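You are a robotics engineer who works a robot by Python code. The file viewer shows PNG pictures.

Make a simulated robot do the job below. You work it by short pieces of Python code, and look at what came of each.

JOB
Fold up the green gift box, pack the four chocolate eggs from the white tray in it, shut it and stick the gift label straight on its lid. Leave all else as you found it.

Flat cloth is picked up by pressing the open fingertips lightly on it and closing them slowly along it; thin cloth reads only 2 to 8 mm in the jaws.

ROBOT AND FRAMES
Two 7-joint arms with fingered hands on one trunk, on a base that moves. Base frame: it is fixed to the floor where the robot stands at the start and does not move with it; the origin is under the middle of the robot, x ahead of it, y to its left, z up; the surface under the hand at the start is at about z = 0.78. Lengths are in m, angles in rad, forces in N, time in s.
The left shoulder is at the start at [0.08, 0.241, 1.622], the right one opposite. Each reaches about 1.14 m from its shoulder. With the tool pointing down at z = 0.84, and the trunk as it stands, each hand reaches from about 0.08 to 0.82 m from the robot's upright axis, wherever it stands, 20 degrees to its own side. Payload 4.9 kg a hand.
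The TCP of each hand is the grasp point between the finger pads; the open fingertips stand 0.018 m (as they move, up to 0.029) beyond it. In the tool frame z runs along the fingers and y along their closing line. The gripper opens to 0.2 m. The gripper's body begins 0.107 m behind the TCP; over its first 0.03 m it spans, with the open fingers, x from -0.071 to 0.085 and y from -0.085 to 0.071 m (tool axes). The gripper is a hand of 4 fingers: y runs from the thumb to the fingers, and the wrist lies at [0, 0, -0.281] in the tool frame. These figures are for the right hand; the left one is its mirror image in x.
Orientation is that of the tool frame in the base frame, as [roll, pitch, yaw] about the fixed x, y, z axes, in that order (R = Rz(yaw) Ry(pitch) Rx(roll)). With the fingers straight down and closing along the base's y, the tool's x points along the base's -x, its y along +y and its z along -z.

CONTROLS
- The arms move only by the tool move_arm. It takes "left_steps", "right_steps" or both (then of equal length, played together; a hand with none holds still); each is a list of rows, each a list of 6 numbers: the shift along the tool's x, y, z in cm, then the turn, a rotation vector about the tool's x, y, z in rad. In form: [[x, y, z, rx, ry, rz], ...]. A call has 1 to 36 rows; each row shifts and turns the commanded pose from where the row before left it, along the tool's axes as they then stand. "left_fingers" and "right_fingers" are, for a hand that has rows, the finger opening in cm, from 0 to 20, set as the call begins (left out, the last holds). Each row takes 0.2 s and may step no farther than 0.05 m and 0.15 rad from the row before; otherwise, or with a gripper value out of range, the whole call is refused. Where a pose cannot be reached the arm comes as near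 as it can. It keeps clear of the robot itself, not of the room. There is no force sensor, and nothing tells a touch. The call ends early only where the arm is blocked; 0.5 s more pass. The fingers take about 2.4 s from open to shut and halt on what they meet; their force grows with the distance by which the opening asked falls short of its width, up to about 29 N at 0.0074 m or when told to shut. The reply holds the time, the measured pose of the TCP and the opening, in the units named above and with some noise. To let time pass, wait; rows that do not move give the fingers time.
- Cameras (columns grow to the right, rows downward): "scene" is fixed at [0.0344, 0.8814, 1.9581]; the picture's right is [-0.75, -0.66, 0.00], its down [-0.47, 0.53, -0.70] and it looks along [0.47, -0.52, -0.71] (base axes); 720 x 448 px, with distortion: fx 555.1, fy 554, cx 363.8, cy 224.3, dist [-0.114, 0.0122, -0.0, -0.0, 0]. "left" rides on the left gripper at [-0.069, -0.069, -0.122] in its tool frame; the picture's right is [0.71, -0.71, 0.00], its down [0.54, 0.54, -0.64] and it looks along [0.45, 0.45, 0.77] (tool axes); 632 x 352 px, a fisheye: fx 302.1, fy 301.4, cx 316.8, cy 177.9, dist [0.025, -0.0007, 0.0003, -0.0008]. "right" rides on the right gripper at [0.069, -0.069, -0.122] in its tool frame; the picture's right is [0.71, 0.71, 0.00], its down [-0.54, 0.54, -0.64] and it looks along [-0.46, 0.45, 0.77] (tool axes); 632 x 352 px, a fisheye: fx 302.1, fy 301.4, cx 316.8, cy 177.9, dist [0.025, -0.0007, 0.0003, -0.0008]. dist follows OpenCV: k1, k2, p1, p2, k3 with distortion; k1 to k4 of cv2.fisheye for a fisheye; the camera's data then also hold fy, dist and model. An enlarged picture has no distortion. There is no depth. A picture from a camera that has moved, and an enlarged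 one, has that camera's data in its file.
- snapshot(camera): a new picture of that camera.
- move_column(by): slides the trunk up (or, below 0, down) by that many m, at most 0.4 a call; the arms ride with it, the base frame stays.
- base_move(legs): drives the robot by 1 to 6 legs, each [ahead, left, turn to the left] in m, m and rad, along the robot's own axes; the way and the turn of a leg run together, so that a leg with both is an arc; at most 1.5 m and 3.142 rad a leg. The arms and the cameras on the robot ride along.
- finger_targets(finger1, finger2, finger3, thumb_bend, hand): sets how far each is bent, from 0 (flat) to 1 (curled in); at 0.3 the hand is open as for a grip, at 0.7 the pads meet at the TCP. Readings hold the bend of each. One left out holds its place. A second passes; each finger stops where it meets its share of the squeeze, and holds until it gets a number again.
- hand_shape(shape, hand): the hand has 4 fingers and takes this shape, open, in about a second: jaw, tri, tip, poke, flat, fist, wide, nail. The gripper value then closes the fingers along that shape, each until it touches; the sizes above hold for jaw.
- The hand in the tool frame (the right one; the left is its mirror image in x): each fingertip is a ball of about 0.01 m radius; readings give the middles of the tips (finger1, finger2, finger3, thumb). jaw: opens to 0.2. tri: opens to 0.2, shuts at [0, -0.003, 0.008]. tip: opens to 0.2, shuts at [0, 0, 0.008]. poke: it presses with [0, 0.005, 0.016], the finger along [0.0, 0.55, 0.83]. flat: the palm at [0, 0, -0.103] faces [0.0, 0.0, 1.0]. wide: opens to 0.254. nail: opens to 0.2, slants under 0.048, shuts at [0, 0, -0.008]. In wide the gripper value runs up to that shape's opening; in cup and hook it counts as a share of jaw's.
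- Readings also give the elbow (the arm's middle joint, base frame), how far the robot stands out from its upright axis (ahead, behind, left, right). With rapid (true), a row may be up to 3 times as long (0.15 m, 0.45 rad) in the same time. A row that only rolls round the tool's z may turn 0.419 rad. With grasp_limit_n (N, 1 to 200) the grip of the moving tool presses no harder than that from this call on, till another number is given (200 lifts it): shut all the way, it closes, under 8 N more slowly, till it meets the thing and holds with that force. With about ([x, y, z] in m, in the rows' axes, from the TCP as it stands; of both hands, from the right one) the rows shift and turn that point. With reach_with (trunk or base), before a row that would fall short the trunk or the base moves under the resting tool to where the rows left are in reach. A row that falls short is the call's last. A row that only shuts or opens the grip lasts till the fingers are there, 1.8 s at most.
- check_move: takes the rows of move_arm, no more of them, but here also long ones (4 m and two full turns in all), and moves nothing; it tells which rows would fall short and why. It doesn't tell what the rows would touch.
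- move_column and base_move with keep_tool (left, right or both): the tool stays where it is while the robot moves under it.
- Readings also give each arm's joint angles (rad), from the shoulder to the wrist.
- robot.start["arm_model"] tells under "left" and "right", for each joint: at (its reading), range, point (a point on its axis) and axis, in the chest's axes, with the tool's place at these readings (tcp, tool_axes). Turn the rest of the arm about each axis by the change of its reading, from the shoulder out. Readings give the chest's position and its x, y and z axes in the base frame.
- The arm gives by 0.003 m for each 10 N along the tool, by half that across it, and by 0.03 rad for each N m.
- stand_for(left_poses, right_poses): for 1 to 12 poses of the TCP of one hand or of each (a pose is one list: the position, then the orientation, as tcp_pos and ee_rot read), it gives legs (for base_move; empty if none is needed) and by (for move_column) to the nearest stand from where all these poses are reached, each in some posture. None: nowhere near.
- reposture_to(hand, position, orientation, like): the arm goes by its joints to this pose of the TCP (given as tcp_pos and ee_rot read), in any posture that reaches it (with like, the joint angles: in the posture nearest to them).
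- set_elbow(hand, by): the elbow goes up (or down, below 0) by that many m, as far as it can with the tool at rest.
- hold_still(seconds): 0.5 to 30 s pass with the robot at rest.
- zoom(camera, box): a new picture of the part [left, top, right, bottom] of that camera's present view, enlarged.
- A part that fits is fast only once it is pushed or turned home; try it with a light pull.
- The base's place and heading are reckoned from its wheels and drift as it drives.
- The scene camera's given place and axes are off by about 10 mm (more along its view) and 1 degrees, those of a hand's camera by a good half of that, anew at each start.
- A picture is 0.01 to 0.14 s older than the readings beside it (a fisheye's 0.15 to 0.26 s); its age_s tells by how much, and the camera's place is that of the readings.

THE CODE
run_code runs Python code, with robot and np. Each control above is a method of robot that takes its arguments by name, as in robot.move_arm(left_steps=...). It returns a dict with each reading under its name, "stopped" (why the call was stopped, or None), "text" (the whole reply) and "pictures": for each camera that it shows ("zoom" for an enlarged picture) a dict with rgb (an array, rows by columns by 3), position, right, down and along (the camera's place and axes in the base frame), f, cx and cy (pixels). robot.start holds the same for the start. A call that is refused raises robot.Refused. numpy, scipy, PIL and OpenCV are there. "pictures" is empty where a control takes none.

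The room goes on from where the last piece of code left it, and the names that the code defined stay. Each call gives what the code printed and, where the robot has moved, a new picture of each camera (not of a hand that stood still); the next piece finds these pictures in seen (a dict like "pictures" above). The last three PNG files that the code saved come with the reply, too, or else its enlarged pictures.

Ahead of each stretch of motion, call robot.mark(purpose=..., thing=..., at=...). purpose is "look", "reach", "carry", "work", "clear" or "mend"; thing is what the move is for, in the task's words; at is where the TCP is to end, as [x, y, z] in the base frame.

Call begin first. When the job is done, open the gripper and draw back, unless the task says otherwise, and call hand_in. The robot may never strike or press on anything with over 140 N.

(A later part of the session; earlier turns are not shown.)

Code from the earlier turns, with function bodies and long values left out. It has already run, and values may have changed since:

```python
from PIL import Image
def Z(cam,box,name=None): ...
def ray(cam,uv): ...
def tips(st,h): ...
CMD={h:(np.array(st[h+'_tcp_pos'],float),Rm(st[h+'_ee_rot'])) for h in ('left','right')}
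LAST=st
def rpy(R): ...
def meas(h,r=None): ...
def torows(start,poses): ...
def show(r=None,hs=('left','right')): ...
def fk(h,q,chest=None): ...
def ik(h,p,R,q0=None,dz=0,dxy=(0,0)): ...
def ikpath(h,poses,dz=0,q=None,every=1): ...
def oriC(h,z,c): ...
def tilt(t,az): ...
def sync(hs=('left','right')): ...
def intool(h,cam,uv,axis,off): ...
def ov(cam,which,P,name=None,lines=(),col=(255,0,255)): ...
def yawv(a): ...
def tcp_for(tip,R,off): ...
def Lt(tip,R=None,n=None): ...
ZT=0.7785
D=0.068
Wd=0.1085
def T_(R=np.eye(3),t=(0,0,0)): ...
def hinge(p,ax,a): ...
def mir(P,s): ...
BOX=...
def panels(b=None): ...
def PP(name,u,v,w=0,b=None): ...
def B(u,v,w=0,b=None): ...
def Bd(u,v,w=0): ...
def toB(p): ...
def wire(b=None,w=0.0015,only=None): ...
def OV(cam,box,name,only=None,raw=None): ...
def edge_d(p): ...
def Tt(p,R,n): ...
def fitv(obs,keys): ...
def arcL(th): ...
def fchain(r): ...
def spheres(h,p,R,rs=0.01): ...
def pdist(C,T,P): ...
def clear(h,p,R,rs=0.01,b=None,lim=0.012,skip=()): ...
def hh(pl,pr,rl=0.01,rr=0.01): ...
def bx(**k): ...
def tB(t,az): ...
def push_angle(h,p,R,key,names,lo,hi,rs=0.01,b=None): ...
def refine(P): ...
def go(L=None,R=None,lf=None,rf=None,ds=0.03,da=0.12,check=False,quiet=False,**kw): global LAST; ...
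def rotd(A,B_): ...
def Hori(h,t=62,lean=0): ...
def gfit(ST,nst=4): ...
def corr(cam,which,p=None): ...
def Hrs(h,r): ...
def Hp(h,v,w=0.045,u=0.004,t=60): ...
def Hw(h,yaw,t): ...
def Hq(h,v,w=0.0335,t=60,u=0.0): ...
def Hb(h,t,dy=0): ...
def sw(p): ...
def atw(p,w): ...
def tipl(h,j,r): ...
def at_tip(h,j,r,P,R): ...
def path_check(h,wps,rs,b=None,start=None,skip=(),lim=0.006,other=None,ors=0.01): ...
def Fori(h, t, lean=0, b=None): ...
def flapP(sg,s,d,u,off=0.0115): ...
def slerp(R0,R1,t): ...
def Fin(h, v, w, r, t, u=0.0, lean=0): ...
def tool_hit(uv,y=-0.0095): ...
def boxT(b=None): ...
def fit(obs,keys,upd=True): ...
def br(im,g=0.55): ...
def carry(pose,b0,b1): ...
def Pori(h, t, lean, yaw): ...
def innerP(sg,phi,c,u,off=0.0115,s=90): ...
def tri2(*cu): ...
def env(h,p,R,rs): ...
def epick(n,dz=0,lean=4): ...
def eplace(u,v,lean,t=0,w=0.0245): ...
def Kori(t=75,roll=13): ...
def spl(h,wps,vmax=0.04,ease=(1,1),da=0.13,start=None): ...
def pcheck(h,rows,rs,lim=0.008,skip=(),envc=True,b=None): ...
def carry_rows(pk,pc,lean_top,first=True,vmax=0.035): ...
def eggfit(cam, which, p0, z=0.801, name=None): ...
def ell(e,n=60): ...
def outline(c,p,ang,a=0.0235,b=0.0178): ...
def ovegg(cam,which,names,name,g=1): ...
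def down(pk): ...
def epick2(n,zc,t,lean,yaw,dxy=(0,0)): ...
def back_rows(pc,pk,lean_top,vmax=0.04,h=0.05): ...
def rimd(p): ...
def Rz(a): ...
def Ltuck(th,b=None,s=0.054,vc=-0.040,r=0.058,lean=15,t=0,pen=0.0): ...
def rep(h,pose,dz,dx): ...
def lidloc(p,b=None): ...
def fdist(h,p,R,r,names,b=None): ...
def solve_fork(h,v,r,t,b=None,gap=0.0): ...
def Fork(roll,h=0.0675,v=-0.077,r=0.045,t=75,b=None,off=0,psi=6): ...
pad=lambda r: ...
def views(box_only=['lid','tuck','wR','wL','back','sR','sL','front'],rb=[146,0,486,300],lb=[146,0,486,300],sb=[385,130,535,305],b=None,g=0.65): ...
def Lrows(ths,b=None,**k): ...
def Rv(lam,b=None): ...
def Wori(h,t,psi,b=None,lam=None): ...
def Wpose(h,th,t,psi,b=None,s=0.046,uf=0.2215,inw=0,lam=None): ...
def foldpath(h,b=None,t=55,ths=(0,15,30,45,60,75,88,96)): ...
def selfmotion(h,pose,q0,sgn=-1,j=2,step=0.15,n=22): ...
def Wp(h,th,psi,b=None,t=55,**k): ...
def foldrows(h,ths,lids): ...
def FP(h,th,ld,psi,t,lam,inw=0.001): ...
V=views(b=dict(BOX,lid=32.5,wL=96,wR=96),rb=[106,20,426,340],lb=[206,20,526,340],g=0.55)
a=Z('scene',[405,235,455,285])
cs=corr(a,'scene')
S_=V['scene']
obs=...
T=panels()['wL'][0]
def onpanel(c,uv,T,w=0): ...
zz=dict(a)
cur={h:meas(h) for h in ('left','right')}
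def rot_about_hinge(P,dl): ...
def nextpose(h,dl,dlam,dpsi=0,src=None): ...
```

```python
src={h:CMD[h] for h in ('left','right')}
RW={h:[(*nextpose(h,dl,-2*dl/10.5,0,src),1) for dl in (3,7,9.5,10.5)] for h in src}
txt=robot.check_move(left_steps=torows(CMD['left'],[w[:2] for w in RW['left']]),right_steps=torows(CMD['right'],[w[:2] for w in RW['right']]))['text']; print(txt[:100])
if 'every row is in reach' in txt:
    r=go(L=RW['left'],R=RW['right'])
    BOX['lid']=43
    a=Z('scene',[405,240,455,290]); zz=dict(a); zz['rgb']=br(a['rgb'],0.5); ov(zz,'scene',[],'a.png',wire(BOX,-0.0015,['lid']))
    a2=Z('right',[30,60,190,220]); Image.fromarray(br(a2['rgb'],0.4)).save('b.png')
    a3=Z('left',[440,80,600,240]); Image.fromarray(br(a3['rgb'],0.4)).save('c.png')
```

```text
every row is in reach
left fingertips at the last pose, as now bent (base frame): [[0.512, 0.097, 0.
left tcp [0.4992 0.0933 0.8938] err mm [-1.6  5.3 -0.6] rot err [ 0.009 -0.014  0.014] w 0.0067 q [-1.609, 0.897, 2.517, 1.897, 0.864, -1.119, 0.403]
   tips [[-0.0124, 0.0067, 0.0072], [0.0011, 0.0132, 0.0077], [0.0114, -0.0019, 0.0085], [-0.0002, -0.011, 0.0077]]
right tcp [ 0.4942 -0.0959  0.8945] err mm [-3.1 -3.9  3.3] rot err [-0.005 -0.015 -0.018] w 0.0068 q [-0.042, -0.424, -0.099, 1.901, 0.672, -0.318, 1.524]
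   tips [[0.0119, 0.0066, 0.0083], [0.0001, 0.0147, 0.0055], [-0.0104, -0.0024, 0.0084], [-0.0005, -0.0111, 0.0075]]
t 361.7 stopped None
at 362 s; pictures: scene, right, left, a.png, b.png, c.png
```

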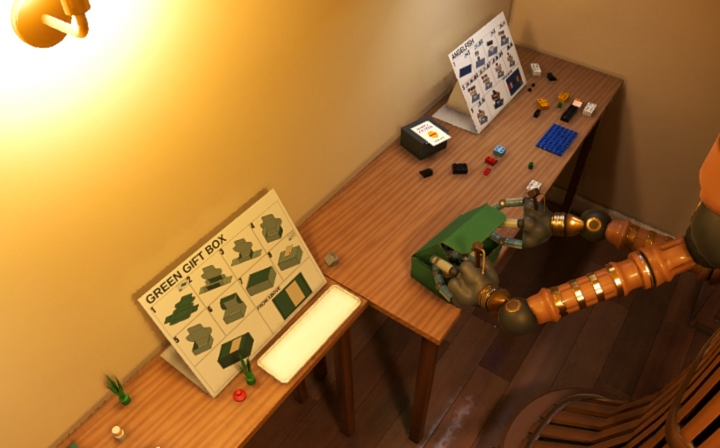

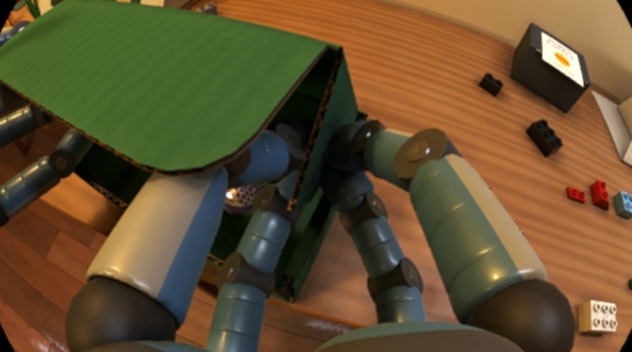

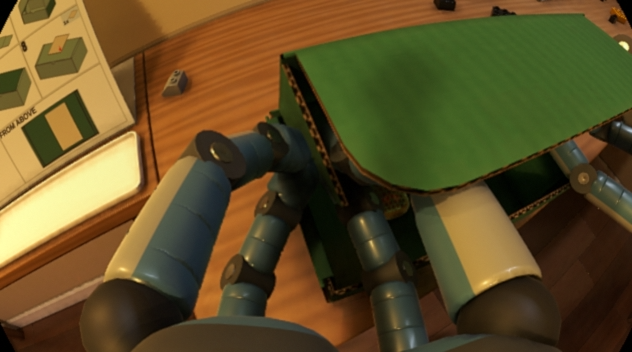

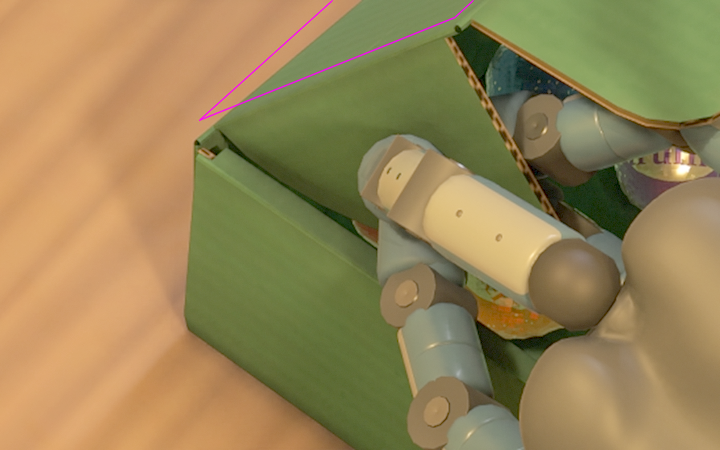

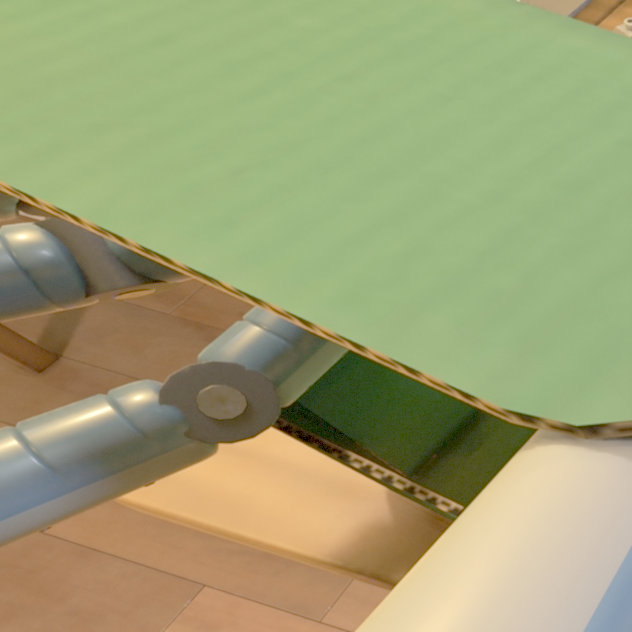

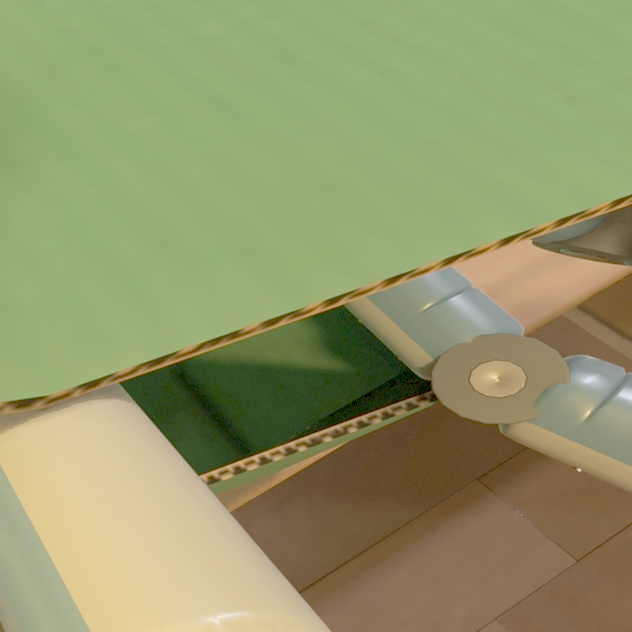

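```python
sb=Z('scene',[395,185,515,305]); rb=Z('right',[226,0,426,200]); lb=Z('left',[226,0,426,200])
BOX.update(back=88.5,lid=40,tuck=50)
for z_,w,n in ((sb,'scene','a.png'),(rb,'right','b.png'),(lb,'left','c.png')):
    zz=dict(z_); zz['rgb']=br(z_['rgb'],0.55); ov(zz,w,[],n,wire(BOX,-0.0015,['lid','tuck','back','sL','sR']))
```

```text
at 362 s; pictures: a.png, b.png, c.png
```

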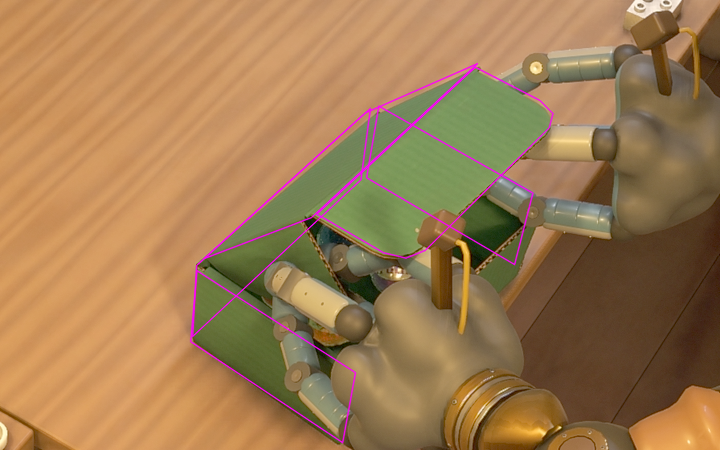

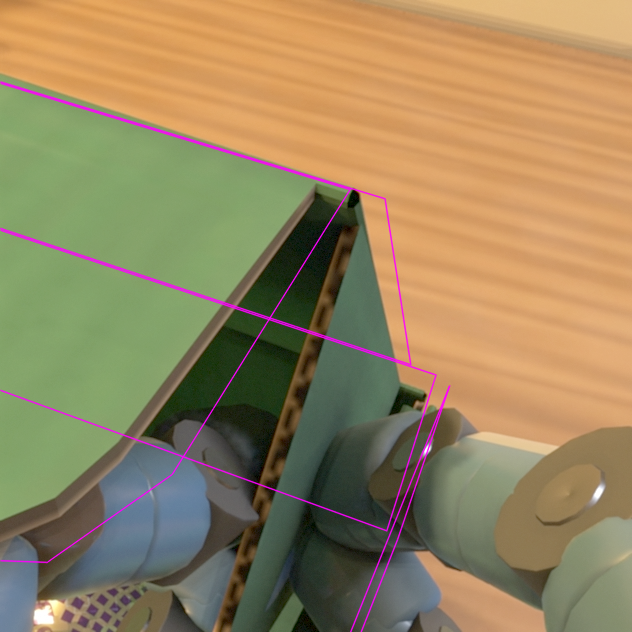

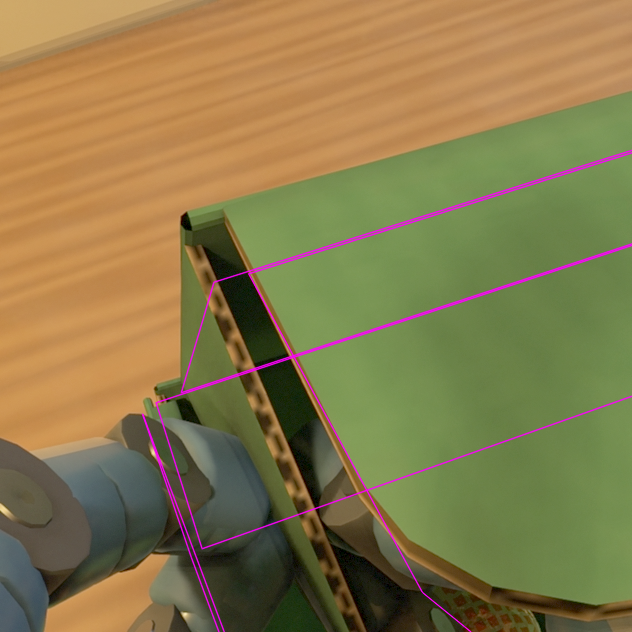

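```python
def Bori(t,psi=84): return Rz(-psi)@Fori('right',t)
def Bpose(b,t,s=0.040,v=-0.035,gap=0.0,r=0.0105):
    # shut jaw resting on the tuck flap's outer face
    R=Bori(t); T=panels(b)['tuck'][0]; n=-T[:3,2]; P=PP('tuck',0.275+s,v,0,b)
    tl_=[R@tipl('right',j,r) for j in range(4)]; c=R@[0,0,0.009]
    d=min((x-c)@n for x in tl_)
    return (P+n*(0.0115+gap-d)-c,R)
c0=CMD['right']; u0=toB(c0[0]); print(u0)
pB=Bpose(BOX,38,gap=0.018)
o=(c0[0]+Bd(0,-0.009,0.002),c0[1]); oL=(CMD['left'][0]+Bd(0,0.0085,0),CMD['left'][1])
WR=[(o[0]+Bd(-0.03,-0.003,0.003),c0[1]),(o[0]+Bd(-0.068,-0.016,0.018),slerp(c0[1],pB[1],0.15)),(B(-0.115,-0.105,0.175),slerp(c0[1],pB[1],0.5)),(B(-0.098,-0.065,0.212),slerp(c0[1],pB[1],0.9)),pB]
rowsR=spl('right',WR,vmax=0.024,start=o)
b_=dict(BOX,wL=89,wR=89)
for k,w in enumerate([o]+rowsR): print(k,np.round(toB(w[0]),3),clear('right',w[0],w[1],0.023,b_,0.008),hh(meas('left'),w[:2],0.013,0.023))
print(robot.check_move(right_steps=torows(CMD['right'],[o]+[w[:2] for w in rowsR]))['text'][:100])
```

```text
[-0.01615418 -0.09251256  0.11265994]
0 [-0.016 -0.102  0.115] {'front': (1, 'f3.1'), 'tuck': (-5, 'f4.0'), 'wR': (-1, 'f3.1'), 'sR': (7, 'f2.2'), 'aR': (5, 'f3.1'), 'bR': (5, 'f3.1')} (115, 'f4.0', 'f4.0')
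1 [-0.028 -0.102  0.115] {'front': (3, 'f3.1'), 'tuck': (-2, 'f4.0'), 'wR': (-1, 'f3.2'), 'sR': (7, 'f2.2'), 'aR': (5, 'f3.1'), 'bR': (5, 'f3.1')} (116, 'f4.0', 'f4.0')
2 [-0.051 -0.106  0.119] {'tuck': (4, 'f4.0'), 'wR': (4, 'f1.2')} (123, 'f4.0', 'f4.1')
3 [-0.073 -0.115  0.126] {} (134, 'f4.0', 'f4.1')
4 [-0.092 -0.117  0.139] {} (139, 'f4.0', 'f4.1')
5 [-0.109 -0.112  0.159] {} (138, 'f4.0', 'f4.1')
6 [-0.115 -0.103  0.178] {} (133, 'f4.0', 'f4.1')
7 [-0.11  -0.088  0.196] {} (121, 'f4.0', 'f4.2')
8 [-0.1   -0.069  0.21 ] {} (105, 'lobe', 'f3.1')
9 [-0.087 -0.054  0.217] {} (90, 'lobe', 'f3.0')
10 [-0.066 -0.041  0.222] {} (77, 'lobe', 'f3.0')
11 [-0.056 -0.036  0.223] {} (73, 'f4.0', 'f3.1')
every row is in reach
right fingertips at the last pose, as now bent (base frame): [[0.465, -0.046,
at 362 s; pictures: scene
```

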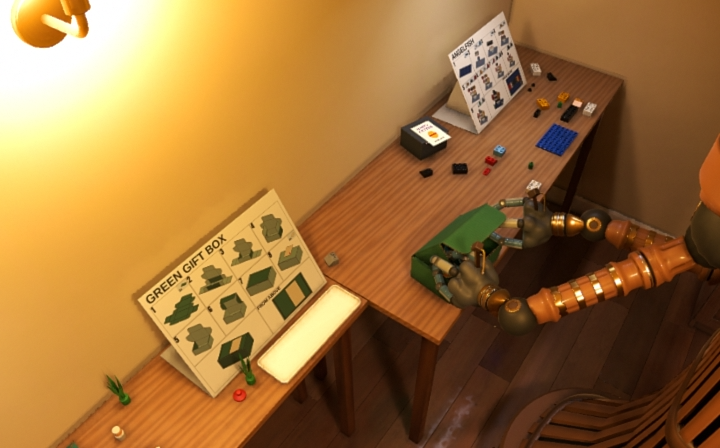

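```python
o=(c0[0]+Bd(0,-0.007,0.003),c0[1]); oL=(CMD['left'][0]+Bd(0,0.008,0),CMD['left'][1])
pB=Bpose(BOX,38,gap=0.016)
WR=[(o[0]+Bd(-0.03,-0.003,0.002),c0[1]),(o[0]+Bd(-0.068,-0.018,0.016),slerp(c0[1],pB[1],0.15)),(B(-0.115,-0.105,0.175),slerp(c0[1],pB[1],0.5)),(B(-0.098,-0.065,0.212),slerp(c0[1],pB[1],0.9)),pB]
rowsR=[(o[0],o[1],2),(o[0],o[1],2)]+spl('right',WR,vmax=0.024,start=o)
robot.mark(purpose='reach',thing='tuck flap of the gift box lid',at=pB[0].round(3).tolist())
r=go(L=[(oL[0],oL[1],2)],quiet=True,R=rowsR[:1]) if False else None
n=sum(w[2] for w in rowsR)
# the left hand keeps its pinch: only the right opening is changed
r=go(L=[(oL[0],oL[1],2)],R=rowsR,rf=3.0)
V=views(rb=[166,20,466,320],lb=[166,20,466,320],g=0.55)
```

```text
left tcp [0.5005 0.0941 0.8953] err mm [-0.3 -1.9  0.9] rot err [ 0.003 -0.008 -0.002] w 0.0068 q [-1.604, 0.887, 2.512, 1.899, 0.853, -1.14, 0.419]
   tips [[-0.012, 0.0048, 0.0072], [0.0011, 0.011, 0.0067], [0.0118, -0.0041, 0.0089], [-0.0005, -0.0117, 0.007]]
right tcp [ 0.4561 -0.0334  0.9958] err mm [-1.8  1.7 -3.3] rot err [-0.005  0.004  0.003] w 0.0297 q [-0.157, -0.152, -0.38, 2.257, -0.305, -1.496, 2.688]
   tips [[0.0256, -0.0017, 0.0075], [0.0, 0.0254, 0.0086], [-0.0248, -0.0002, 0.0083], [0.0004, -0.0253, 0.0096]]
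t 367.4 stopped None
at 367 s; pictures: scene, right, a.png, b.png, c.png
```

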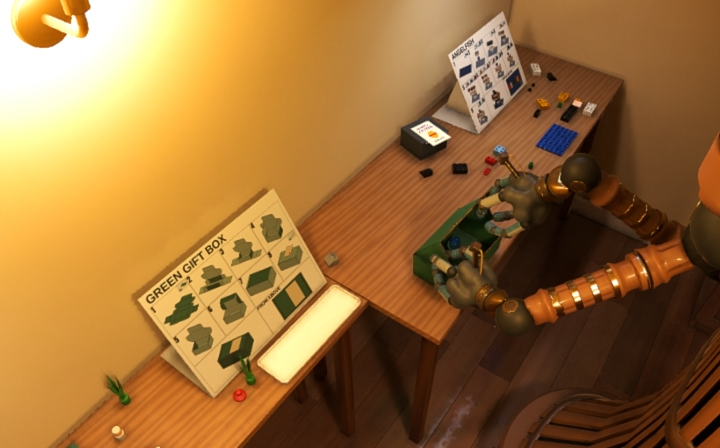

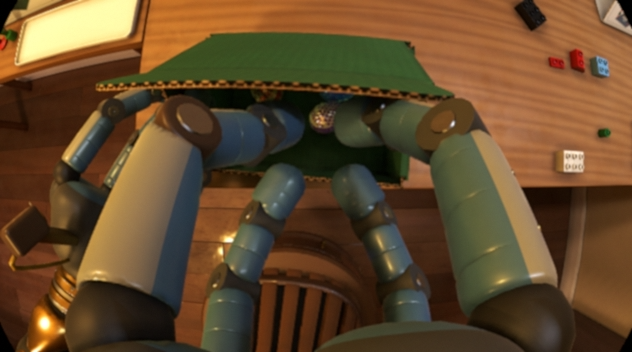

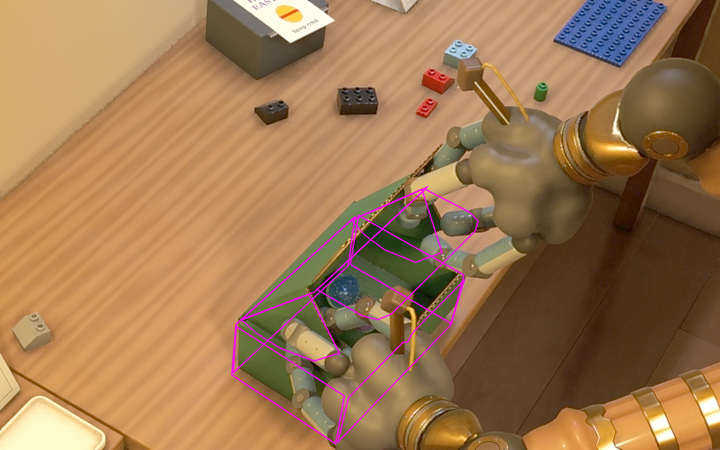

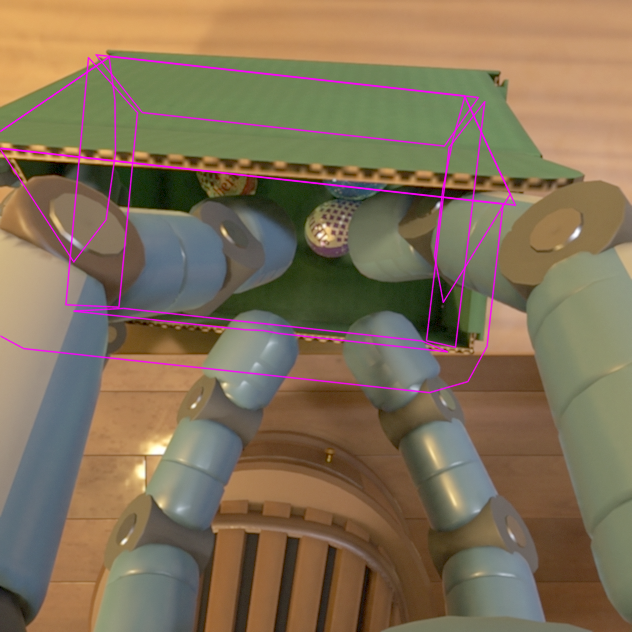

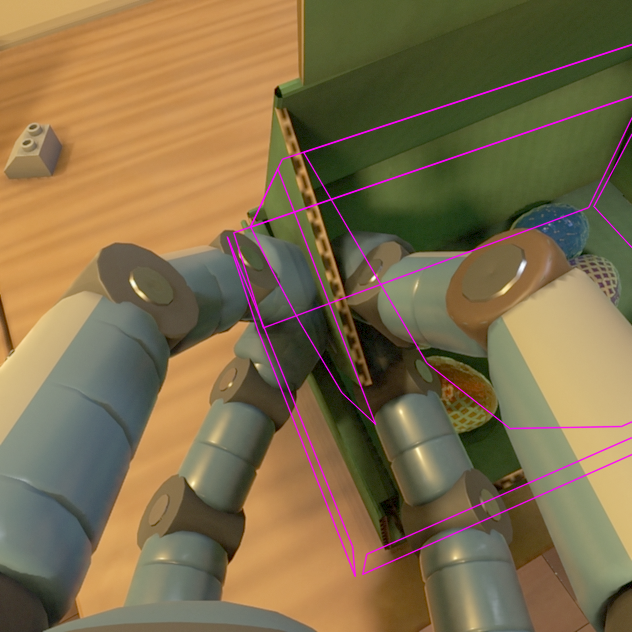

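```python
sb=Z('scene',[395,180,515,305]); Image.fromarray(br(sb['rgb'],0.55)).save('a.png')
sl=robot.snapshot(camera='left')['pictures']['left']; Image.fromarray(br(sl['rgb'],0.55)).resize((1264,704),Image.LANCZOS).save('b.png')
sr=robot.snapshot(camera='right')['pictures']['right']; Image.fromarray(br(sr['rgb'],0.55)).resize((1264,704),Image.LANCZOS).save('c.png')
```

```text
at 367 s; pictures: a.png, b.png, c.png
```

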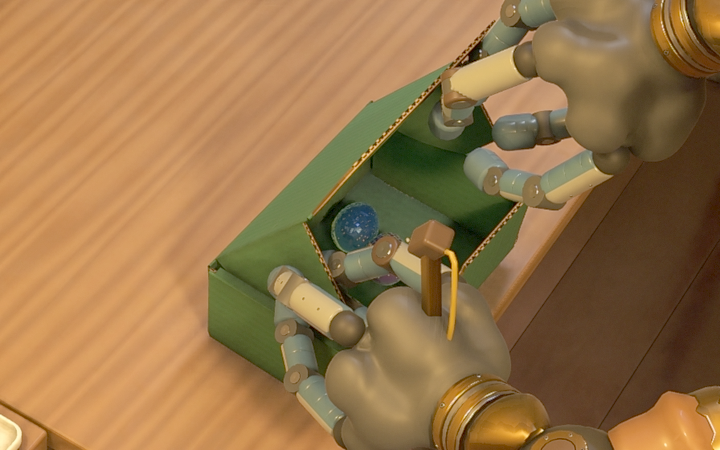

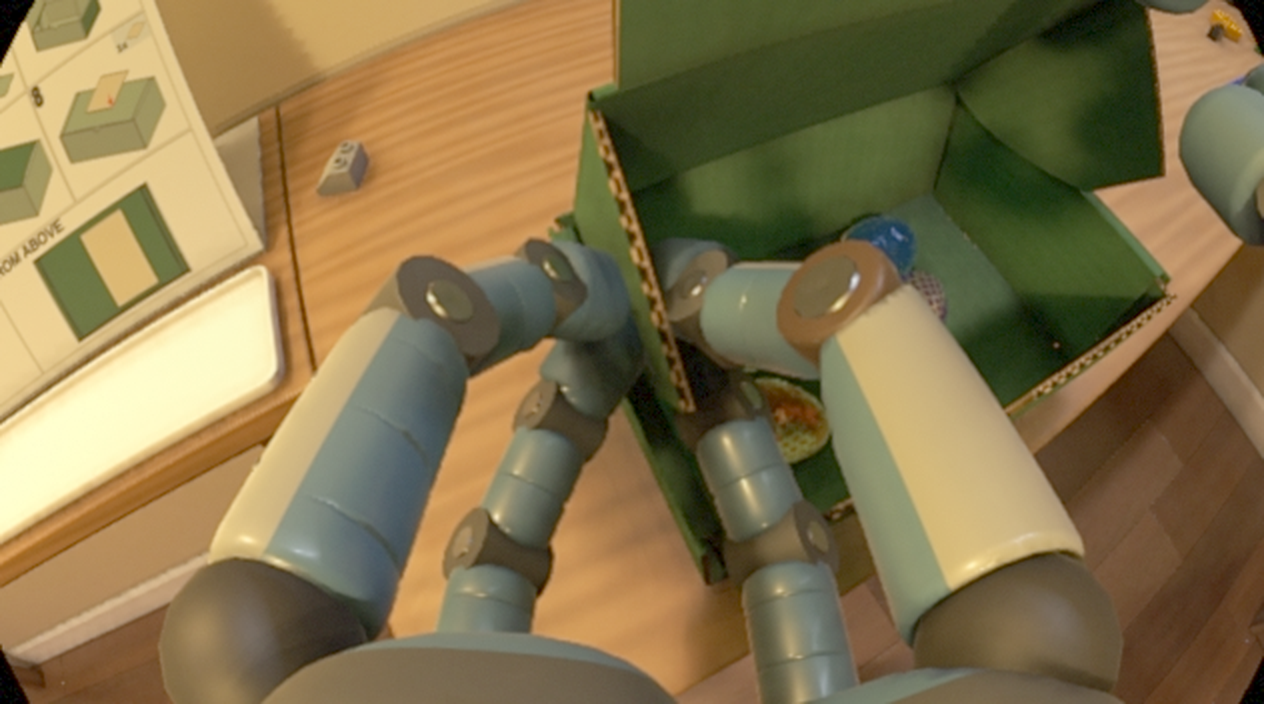

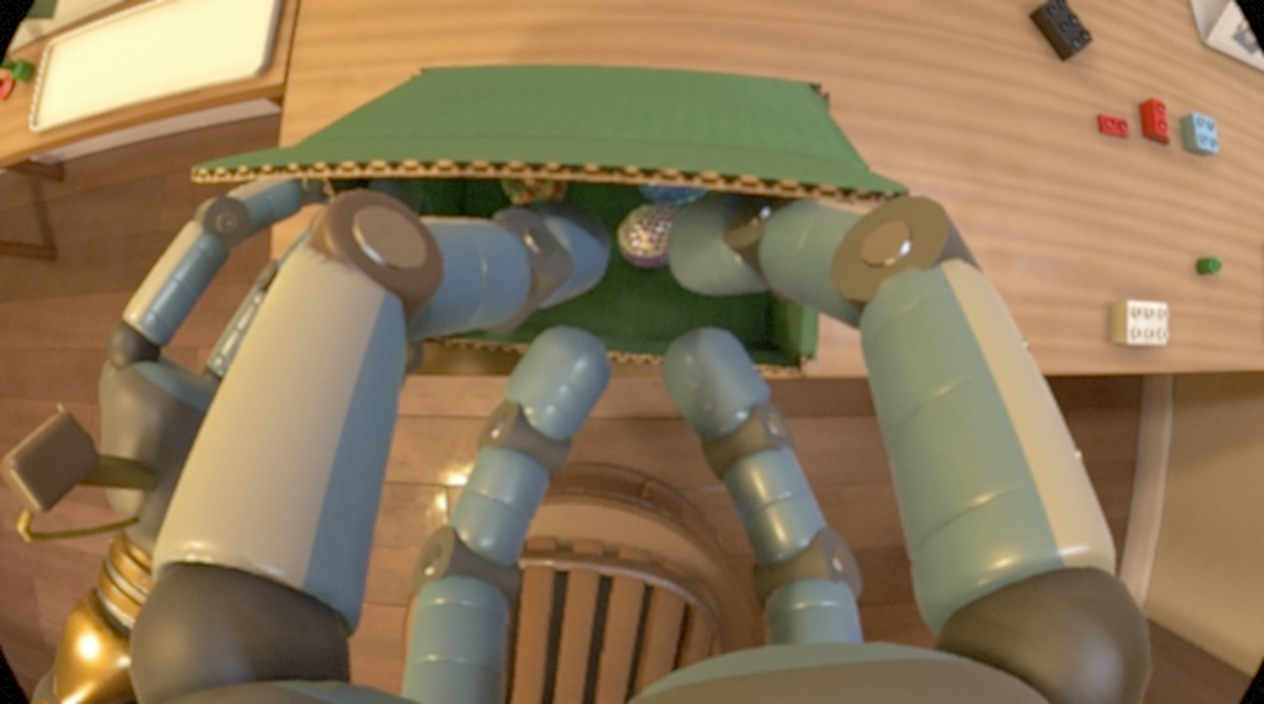

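```python
c0=CMD['right']
WR=[(c0[0]+Bd(-0.03,0,-0.004),c0[1]),(c0[0]+Bd(-0.07,0,-0.006),c0[1])]
rowsR=spl('right',WR,vmax=0.009)
txt=robot.check_move(right_steps=torows(CMD['right'],[w[:2] for w in rowsR]))['text']; print(txt[:200])
if 'every row is in reach' in txt:
    robot.mark(purpose='mend',thing='tuck flap of the gift box lid',at=WR[-1][0].round(3).tolist())
    r=go(R=rowsR); show(LAST,('left',))
    V=views(rb=[116,0,516,300],lb=[216,0,616,340],g=0.55,sb=[395,175,520,305])
```

```text
every row is in reach
right fingertips at the last pose, as now bent (base frame): [[0.407, -0.049, 0.999], [0.379, -0.052, 0.977], [0.375, -0.017, 0.976], [0.403, -0.014, 0.997]]
right tcp [ 0.386  -0.0341  0.9921] err mm [-1.9  1.  -1. ] rot err [-0.003  0.006  0.004] w 0.0296 q [-0.583, -0.283, -0.098, 2.361, -0.363, -1.503, 2.831]
   tips [[0.025, -0.0002, 0.0079], [0.0, 0.0254, 0.0086], [-0.0248, -0.0002, 0.0083], [0.0004, -0.0253, 0.0096]]
t 370.8 stopped None
left tcp [0.4995 0.0952 0.8943] err mm [-1.3 -0.8 -0.1] rot err [ 0.005 -0.005 -0.007] w 0.0069 q [-1.604, 0.883, 2.512, 1.895, 0.85, -1.141, 0.419]
   tips [[-0.0115, 0.0021, 0.0072], [0.0, 0.0106, 0.0067], [0.0111, -0.0027, 0.0083], [-0.0005, -0.0117, 0.007]]
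t 370.8 stopped None
at 371 s; pictures: scene, right, a.png, b.png, c.png
```

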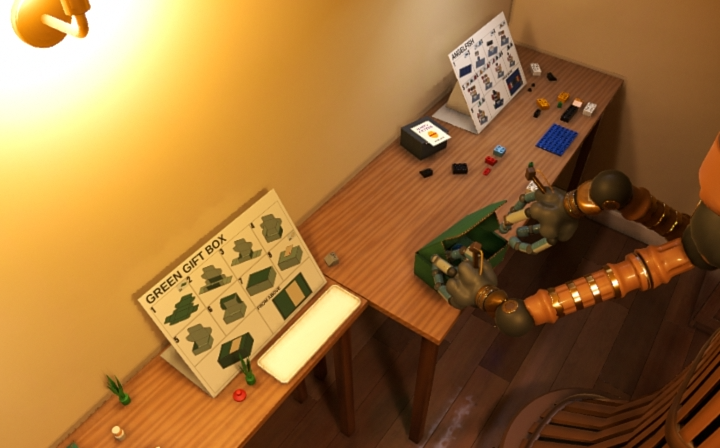

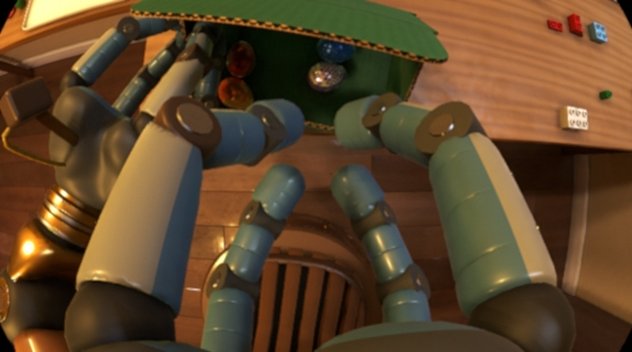

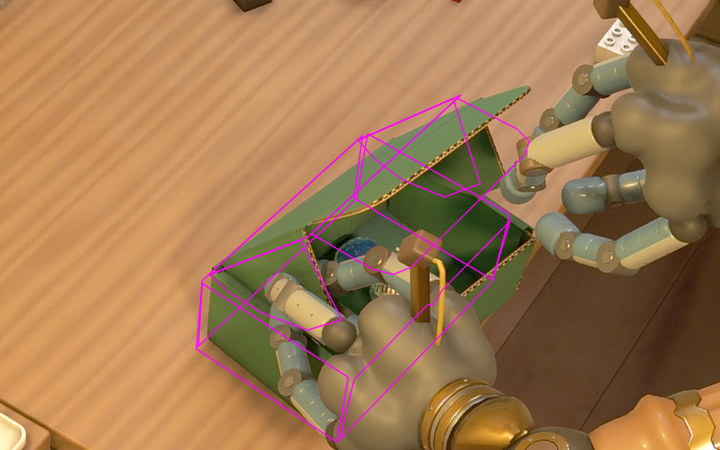

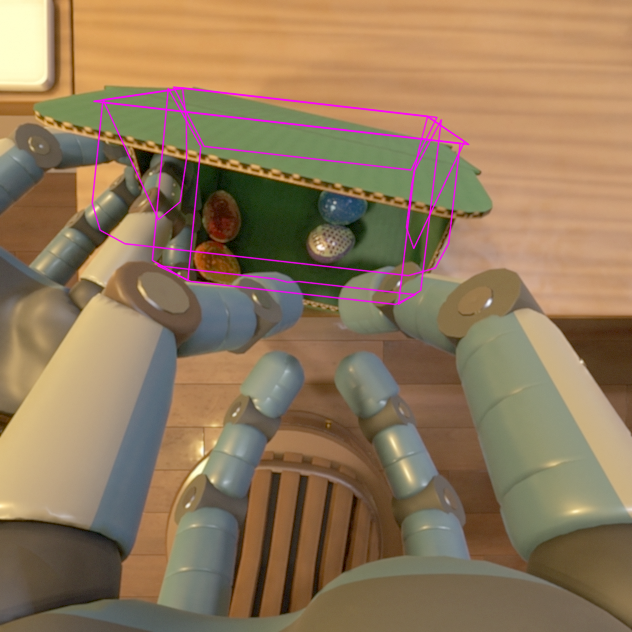

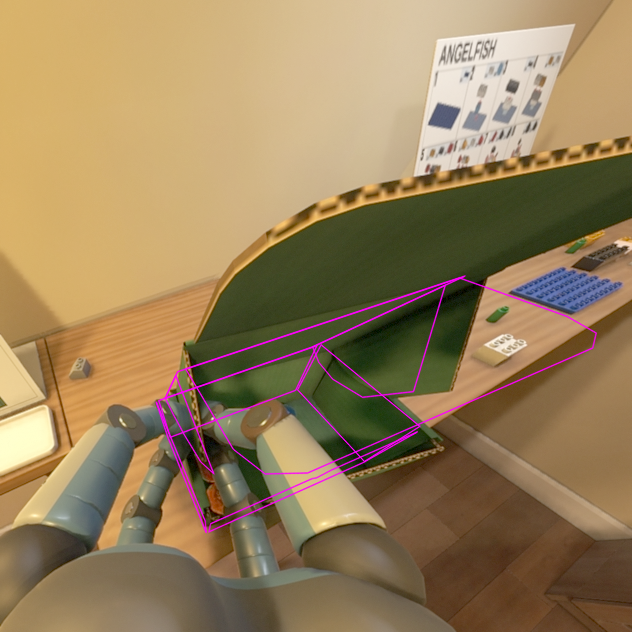

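```python
sb=Z('scene',[400,190,515,300]); Image.fromarray(br(sb['rgb'],0.5)).save('a.png')
lb=Z('left',[236,10,596,330]); 
lb2=Z('left',[400,40,580,220]); Image.fromarray(br(lb2['rgb'],0.45)).save('b.png')
lb3=Z('left',[226,0,406,330]); Image.fromarray(br(lb3['rgb'],0.45)).save('c.png')
```

```text
at 371 s; pictures: a.png, b.png, c.png
```

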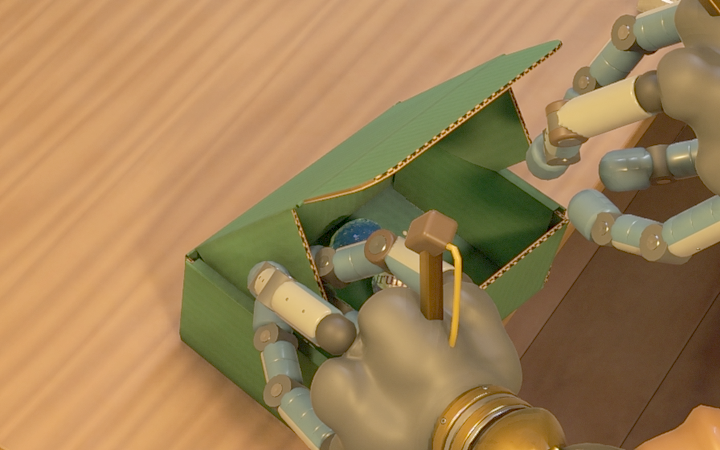

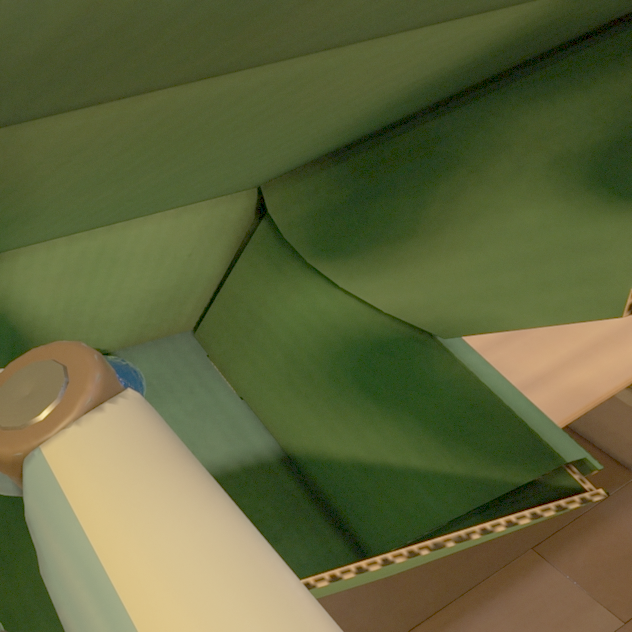

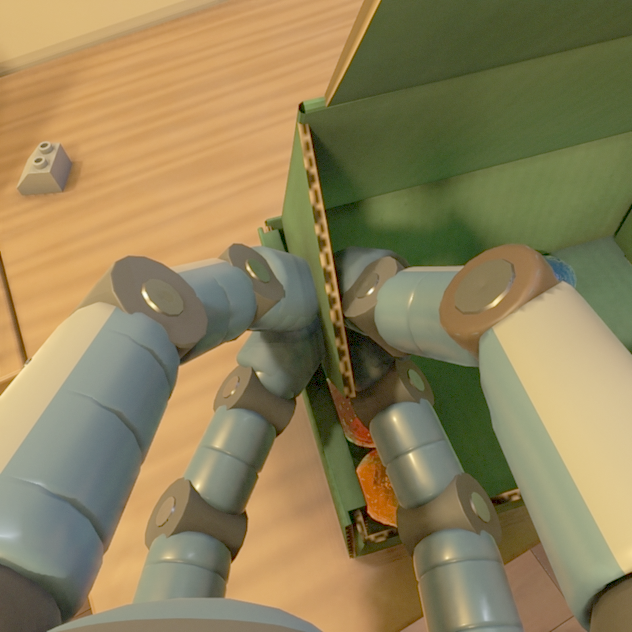

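```python
rb=V['right']
obs=[('scene',sb,(180,336),'base',(.0695,.110,-.0015)),('scene',sb,(185,257),'back',(.146,.1052,-.0015)),('scene',sb,(398,102),'lid',(.146,-.0975,-.0015)),
     ('scene',sb,(297,204),'lid',(.275,.0975,0)),('scene',sb,(567,218),'front',(-.1435,-.1052,0)),('scene',sb,(541,288),'base',(-.0695,-.110,-.0015)),('scene',sb,(560,43),'tuck',(.3415,-.086,0)),
     ('left',lb2,(195,332),'base',(.0665,-.1003,.0015)),('left',lb2,(604,495),'front',(-.1435,-.1052,0)),('left',lb2,(259,187),'lid',(.146,-.096,.0015)),
     ('left',lb3,(301,107),'lid',(.275,.0975,0)),('left',lb3,(265,220),'back',(.146,.1052,0)),
     ('right',rb,(482,172),'lid',(.275,-.0975,-.0015)),('right',rb,(105,87),'lid',(.275,.0975,-.0015))]
BOX.update(tuck=22)
b0=dict(BOX)
fit(obs,['x','y','yaw','pitch','roll','z','lid','tuck'])
print([np.round(PP('base',u,v,-0.0015)-[0,0,ZT],4) for u in (-D,D) for v in (-Wd,Wd)])
zz=dict(sb); zz['rgb']=br(sb['rgb'],0.5); ov(zz,'scene',[],'a.png',wire(BOX,0,['lid','tuck','back','sL','sR','front']))
zz=dict(rb); zz['rgb']=br(rb['rgb'],0.5); ov(zz,'right',[],'b.png',wire(BOX,0,['lid','tuck','back','sL','sR','front']))
zz=dict(lb); zz['rgb']=br(lb['rgb'],0.5); ov(zz,'left',[],'c.png',wire(BOX,0,['lid','tuck','back','sL','sR','front']))
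```

```text
{'x': 0.5026, 'y': -0.0076, 'yaw': -6.6506, 'pitch': -0.6181, 'roll': -0.4155, 'z': 0.0023, 'lid': 38.6762, 'tuck': 5.8913} res mm [[-2.3, -0.5], [0.3, -3.8], [-2.0, 0.7], [0.9, 0.2], [-0.7, -3.8], [6.3, -2.4], [4.6, -0.9], [-0.2, 0.3], [-1.3, 0.1], [2.8, 4.8], [0.5, 6.8], [1.9, 4.1], [-1.4, -0.3], [-1.8, -2.3]]
[array([ 0.4225, -0.1075,  0.0039]), array([0.4476, 0.1081, 0.0023]), array([ 0.5576, -0.1232,  0.0024]), array([0.5827, 0.0923, 0.0008])]
at 371 s; pictures: a.png, b.png, c.png
```

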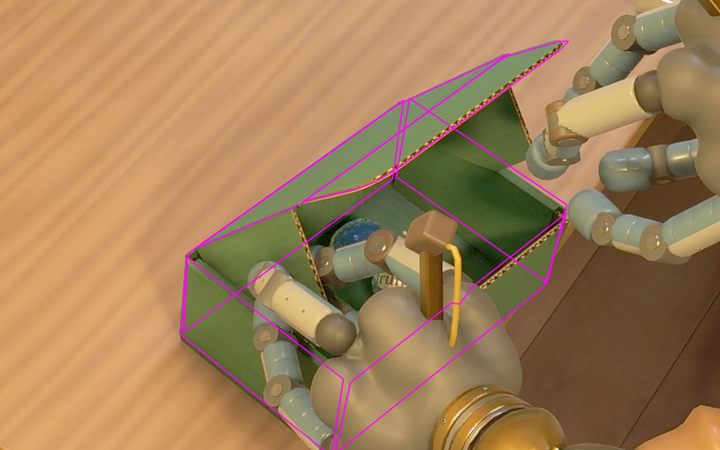

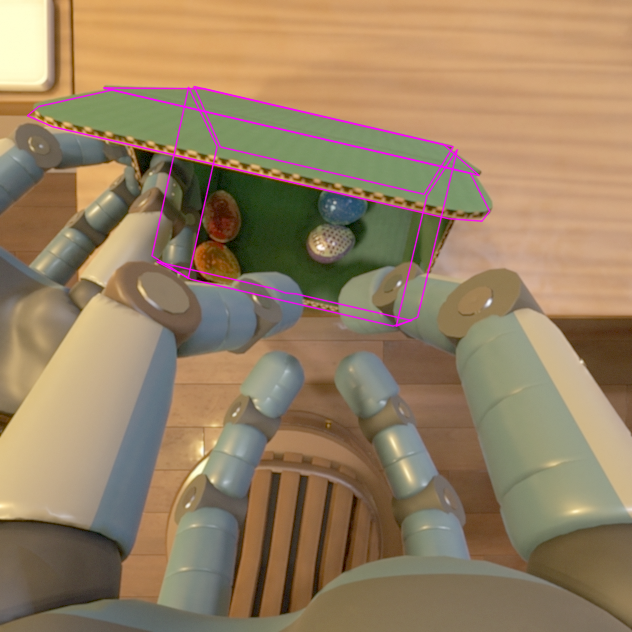

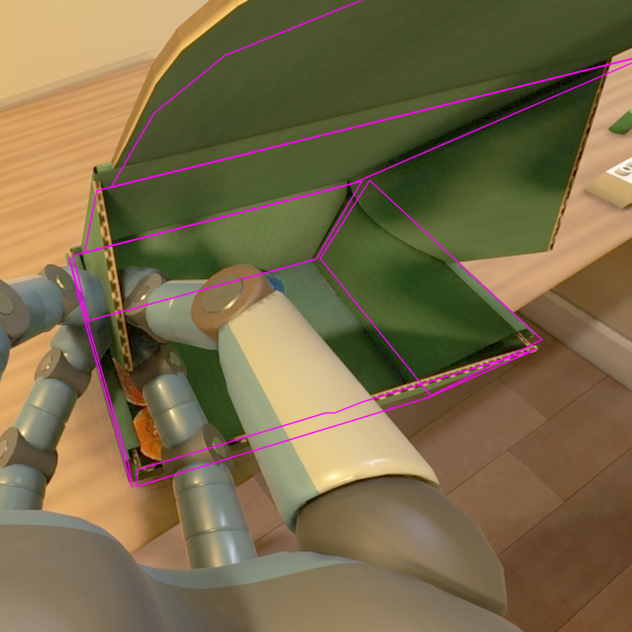

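```python
BOX.update(pitch=0,roll=0,z=0); fit(obs,['x','y','yaw','lid','tuck'])
def Bp(b,lean,s,v=-0.015,gap=0.0,r=0.025):
    R=Fori('right',0,lean,b); P=PP('tuck',0.275+s,v,-0.0115-gap,b)
    return (P-R@(0.5*(tipl('right',0,r)+tipl('right',1,r))),R)
bT=dict(BOX,x=0.535,y=0.0,yaw=0)
print([np.round(Fori('right',0,0,bT)@tipl('right',j,0.025),3) for j in range(4)])
q=LAST['right_joint angles']
for ld,th,lean,s in ((38,6,20,0.058),(38,6,25,0.058),(39,35,22,0.053),(40,60,26,0.049),(43,103,32,0.043),(62,103,35,0.040),(68,101,35,0.040)):
    b_=dict(bT,lid=ld,tuck=th); w=Bp(b_,lean,s); q,e1,e2,el=ik('right',w[0],w[1],q)
    print(ld,th,lean,np.round(toB(w[0]),3),np.round(q,2),round(e1,4),clear('right',w[0],w[1],0.025,b_,0.012))
# left hand behind the box
def Ap(b,w=0.056,v=-0.01,r=0.04,t=0,lean=0,gap=0.0):
    R=Fori('left',t,lean,b); P=B(0.1,v,w,b)
    for k in range(3):
        d=min(x[0] for x in fdist('left',P-R@[0,0,0.008],R,r,['back','lid'],b).values()); P=P-(d-gap)*yawv(b['yaw'])
    return (P-R@[0,0,0.008],R)
for t,lean in ((0,0),(15,0),(0,6)):
    w=Ap(dict(bT,lid=38),t=t,lean=lean); print(t,lean,np.round(w[0],3),ik('left',w[0],w[1],[0,0.5,-0.3,1.3,0,-1.8,1.2])[:2],fdist('left',w[0],w[1],0.04,['back','lid'],dict(bT,lid=38)),hh(w,Bp(dict(bT,lid=38,tuck=6),22,0.058),0.04,0.025))
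```

```text
{'x': 0.5038, 'y': -0.0076, 'yaw': -6.4443, 'lid': 37.7519, 'tuck': 6.3401} res mm [[-3.1, -0.3], [0.5, -3.4], [-2.7, 1.8], [1.4, -0.4], [-1.5, -1.9], [4.4, -0.8], [4.5, -0.9], [-2.6, 1.0], [-7.2, 1.6], [1.1, 6.7], [1.7, 6.5], [2.3, 4.7], [-0.5, -0.3], [0.5, -2.2]]
[array([ 0.018,  0.018, -0.009]), array([ 0.018, -0.018, -0.009]), array([-0.018, -0.018, -0.009]), array([-0.018,  0.018, -0.009])]
38 6 20 [-0.025 -0.01   0.236] [-0.4   0.15 -0.13  2.09 -0.16 -1.93  1.23] 0.0 {'tuck': (-1, 'f1.2')}
38 6 25 [-0.025 -0.01   0.234] [-0.41  0.09 -0.15  2.12 -0.22 -1.84  1.24] 0.0 {'tuck': (-1, 'f1.2')}
39 35 22 [-0.044 -0.012  0.21 ] [-0.41  0.06 -0.15  2.11 -0.2  -1.84  1.26] 0.0 {'tuck': (-1, 'f1.2')}
40 60 26 [-0.048 -0.013  0.184] [-0.42 -0.01 -0.16  2.11 -0.24 -1.7   1.28] 0.0 {'tuck': (-1, 'f1.2')}
43 103 32 [-0.038 -0.012  0.146] [-0.43 -0.08 -0.16  2.05 -0.31 -1.49  1.32] 0.0 {'tuck': (-1, 'f1.2')}
62 103 35 [-0.053 -0.013  0.104] [-0.44 -0.16 -0.17  2.   -0.37 -1.33  1.38] 0.0 {'tuck': (-1, 'f1.2')}
68 101 35 [-0.056 -0.014  0.091] [-0.45 -0.17 -0.17  1.97 -0.38 -1.3   1.4 ] 0.0 {'front': (4, 'f2.2'), 'tuck': (-1, 'f1.2')}
0 0 [ 0.654 -0.01   0.842] (array([-0.22524237,  0.65409711, -0.27219155,  0.9395311 ,  0.16500993, -1.57753177,  1.23048689]), np.float64(3.7975186959030267e-06)) {0: (np.float64(0.06551335829141038), np.str_('f1.2'), array([ 0.68245676, -0.03828427,  0.8341    ])), 1: (np.float64(0.06551335829141038), np.str_('f2.2'), array([0.68245676, 0.01828427, 0.8341    ])), 2: (np.float64(-9.90419805312736e-05), np.str_('f3.1'), array([0.61617728, 0.0279952 , 0.8661    ])), 3: (np.float64(-9.90419805312736e-05), np.str_('f4.1'), array([ 0.61617728, -0.0479952 ,  0.8661    ]))} (97, 'lobe', 'f2.2')
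15 0 [ 0.658 -0.008  0.842] (array([-0.15569698,  0.59148935, -0.18704154,  1.01265816,  0.35332079, -1.51678837,  1.09727142]), np.float64(3.0949984692628693e-06)) {0: (np.float64(0.0692724662125649), np.str_('f1.2'), array([ 0.68640921, -0.03742404,  0.84143414])), 1: (np.float64(0.06965572333553424), np.str_('f2.2'), array([0.68640921, 0.01721698, 0.82679312])), 2: (np.float64(-0.00012919410609751707), np.str_('f3.1'), array([0.61635849, 0.04162779, 0.86580442])), 3: (np.float64(0.0051193704332576345), np.str_('f4.1'), array([ 0.62390097, -0.03798496,  0.86228996]))} (99, 'lobe', 'f1.2')
0 6 [ 0.659 -0.01   0.842] (array([-0.20317984,  0.58644462, -0.30653989,  1.05619262,  0.1212977 , -1.52875585,  1.25558791]), np.float64(2.6411276233648975e-06)) {0: (np.float64(0.07077240138621996), np.str_('f1.2'), array([ 0.68779508, -0.03828427,  0.8370587 ])), 1: (np.float64(0.07077240138621996), np.str_('f2.2'), array([0.68779508, 0.01828427, 0.8370587 ])), 2: (np.float64(-9.313206745164594e-05), np.str_('f3.1'), array([0.61853378, 0.0279952 , 0.86195531])), 3: (np.float64(-9.313206745164594e-05), np.str_('f4.1'), array([ 0.61853378, -0.0479952 ,  0.86195531]))} (83, 'body', 'f1.0')
at 371 s; pictures: none, as the robot has not moved
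```

```python
c0=CMD['right']; pB=Bp(BOX,22,0.058,gap=0.009)
WR=[(c0[0]+[0.008,0.002,0.04],slerp(c0[1],pB[1],0.3)),(B(-0.075,-0.022,0.278),slerp(c0[1],pB[1],0.7)),(B(-0.03,-0.012,0.273),pB[1]),pB]
rowsR=spl('right',WR,vmax=0.03)
for k,w in enumerate(rowsR): print(k,np.round(toB(w[0]),3),clear('right',w[0],w[1],0.025,None,0.025),hh(meas('left'),w[:2],0.013,0.025))
txt=robot.check_move(right_steps=torows(CMD['right'],[w[:2] for w in rowsR]))['text']; print(txt[:200])
```

```text
0 [-0.112 -0.04   0.222] {'tuck': (22, 'f1.2')} (83, 'cam', 'f4.0')
1 [-0.11  -0.04   0.235] {'tuck': (18, 'f1.2')} (83, 'cam', 'f4.0')
2 [-0.107 -0.039  0.246] {'tuck': (19, 'f1.2')} (83, 'cam', 'f4.0')
3 [-0.104 -0.037  0.255] {'tuck': (21, 'f1.2')} (82, 'cam', 'f4.1')
4 [-0.1   -0.035  0.262] {'tuck': (24, 'f1.2')} (80, 'cam', 'f4.1')
5 [-0.095 -0.032  0.269] {} (78, 'cam', 'f4.1')
6 [-0.088 -0.028  0.274] {} (76, 'cam', 'f4.1')
7 [-0.08  -0.024  0.277] {} (73, 'cam', 'f4.1')
8 [-0.071 -0.021  0.278] {'tuck': (25, 'f2.2')} (70, 'cam', 'f4.1')
9 [-0.055 -0.017  0.277] {'tuck': (17, 'f3.2')} (67, 'cam', 'f4.0')
10 [-0.039 -0.014  0.276] {'tuck': (12, 'f3.2')} (65, 'cam', 'f4.0')
11 [-0.03  -0.012  0.273] {'tuck': (13, 'f3.2')} (65, 'cam', 'f4.0')
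12 [-0.041 -0.013  0.255] {'tuck': (-8, 'f4.2')} (58, 'cam', 'f4.0')
13 [-0.051 -0.015  0.241] {'tuck': (0, 'f4.2')} (56, 'cam', 'f4.0')
right hand would fall short: row 10, 12 (row 10: the arm would meet the other arm; short by 0.004 m and 0.035 rad; another posture of the arm reaches the last pose; with reach_with the robot looks for
at 371 s; pictures: scene
```

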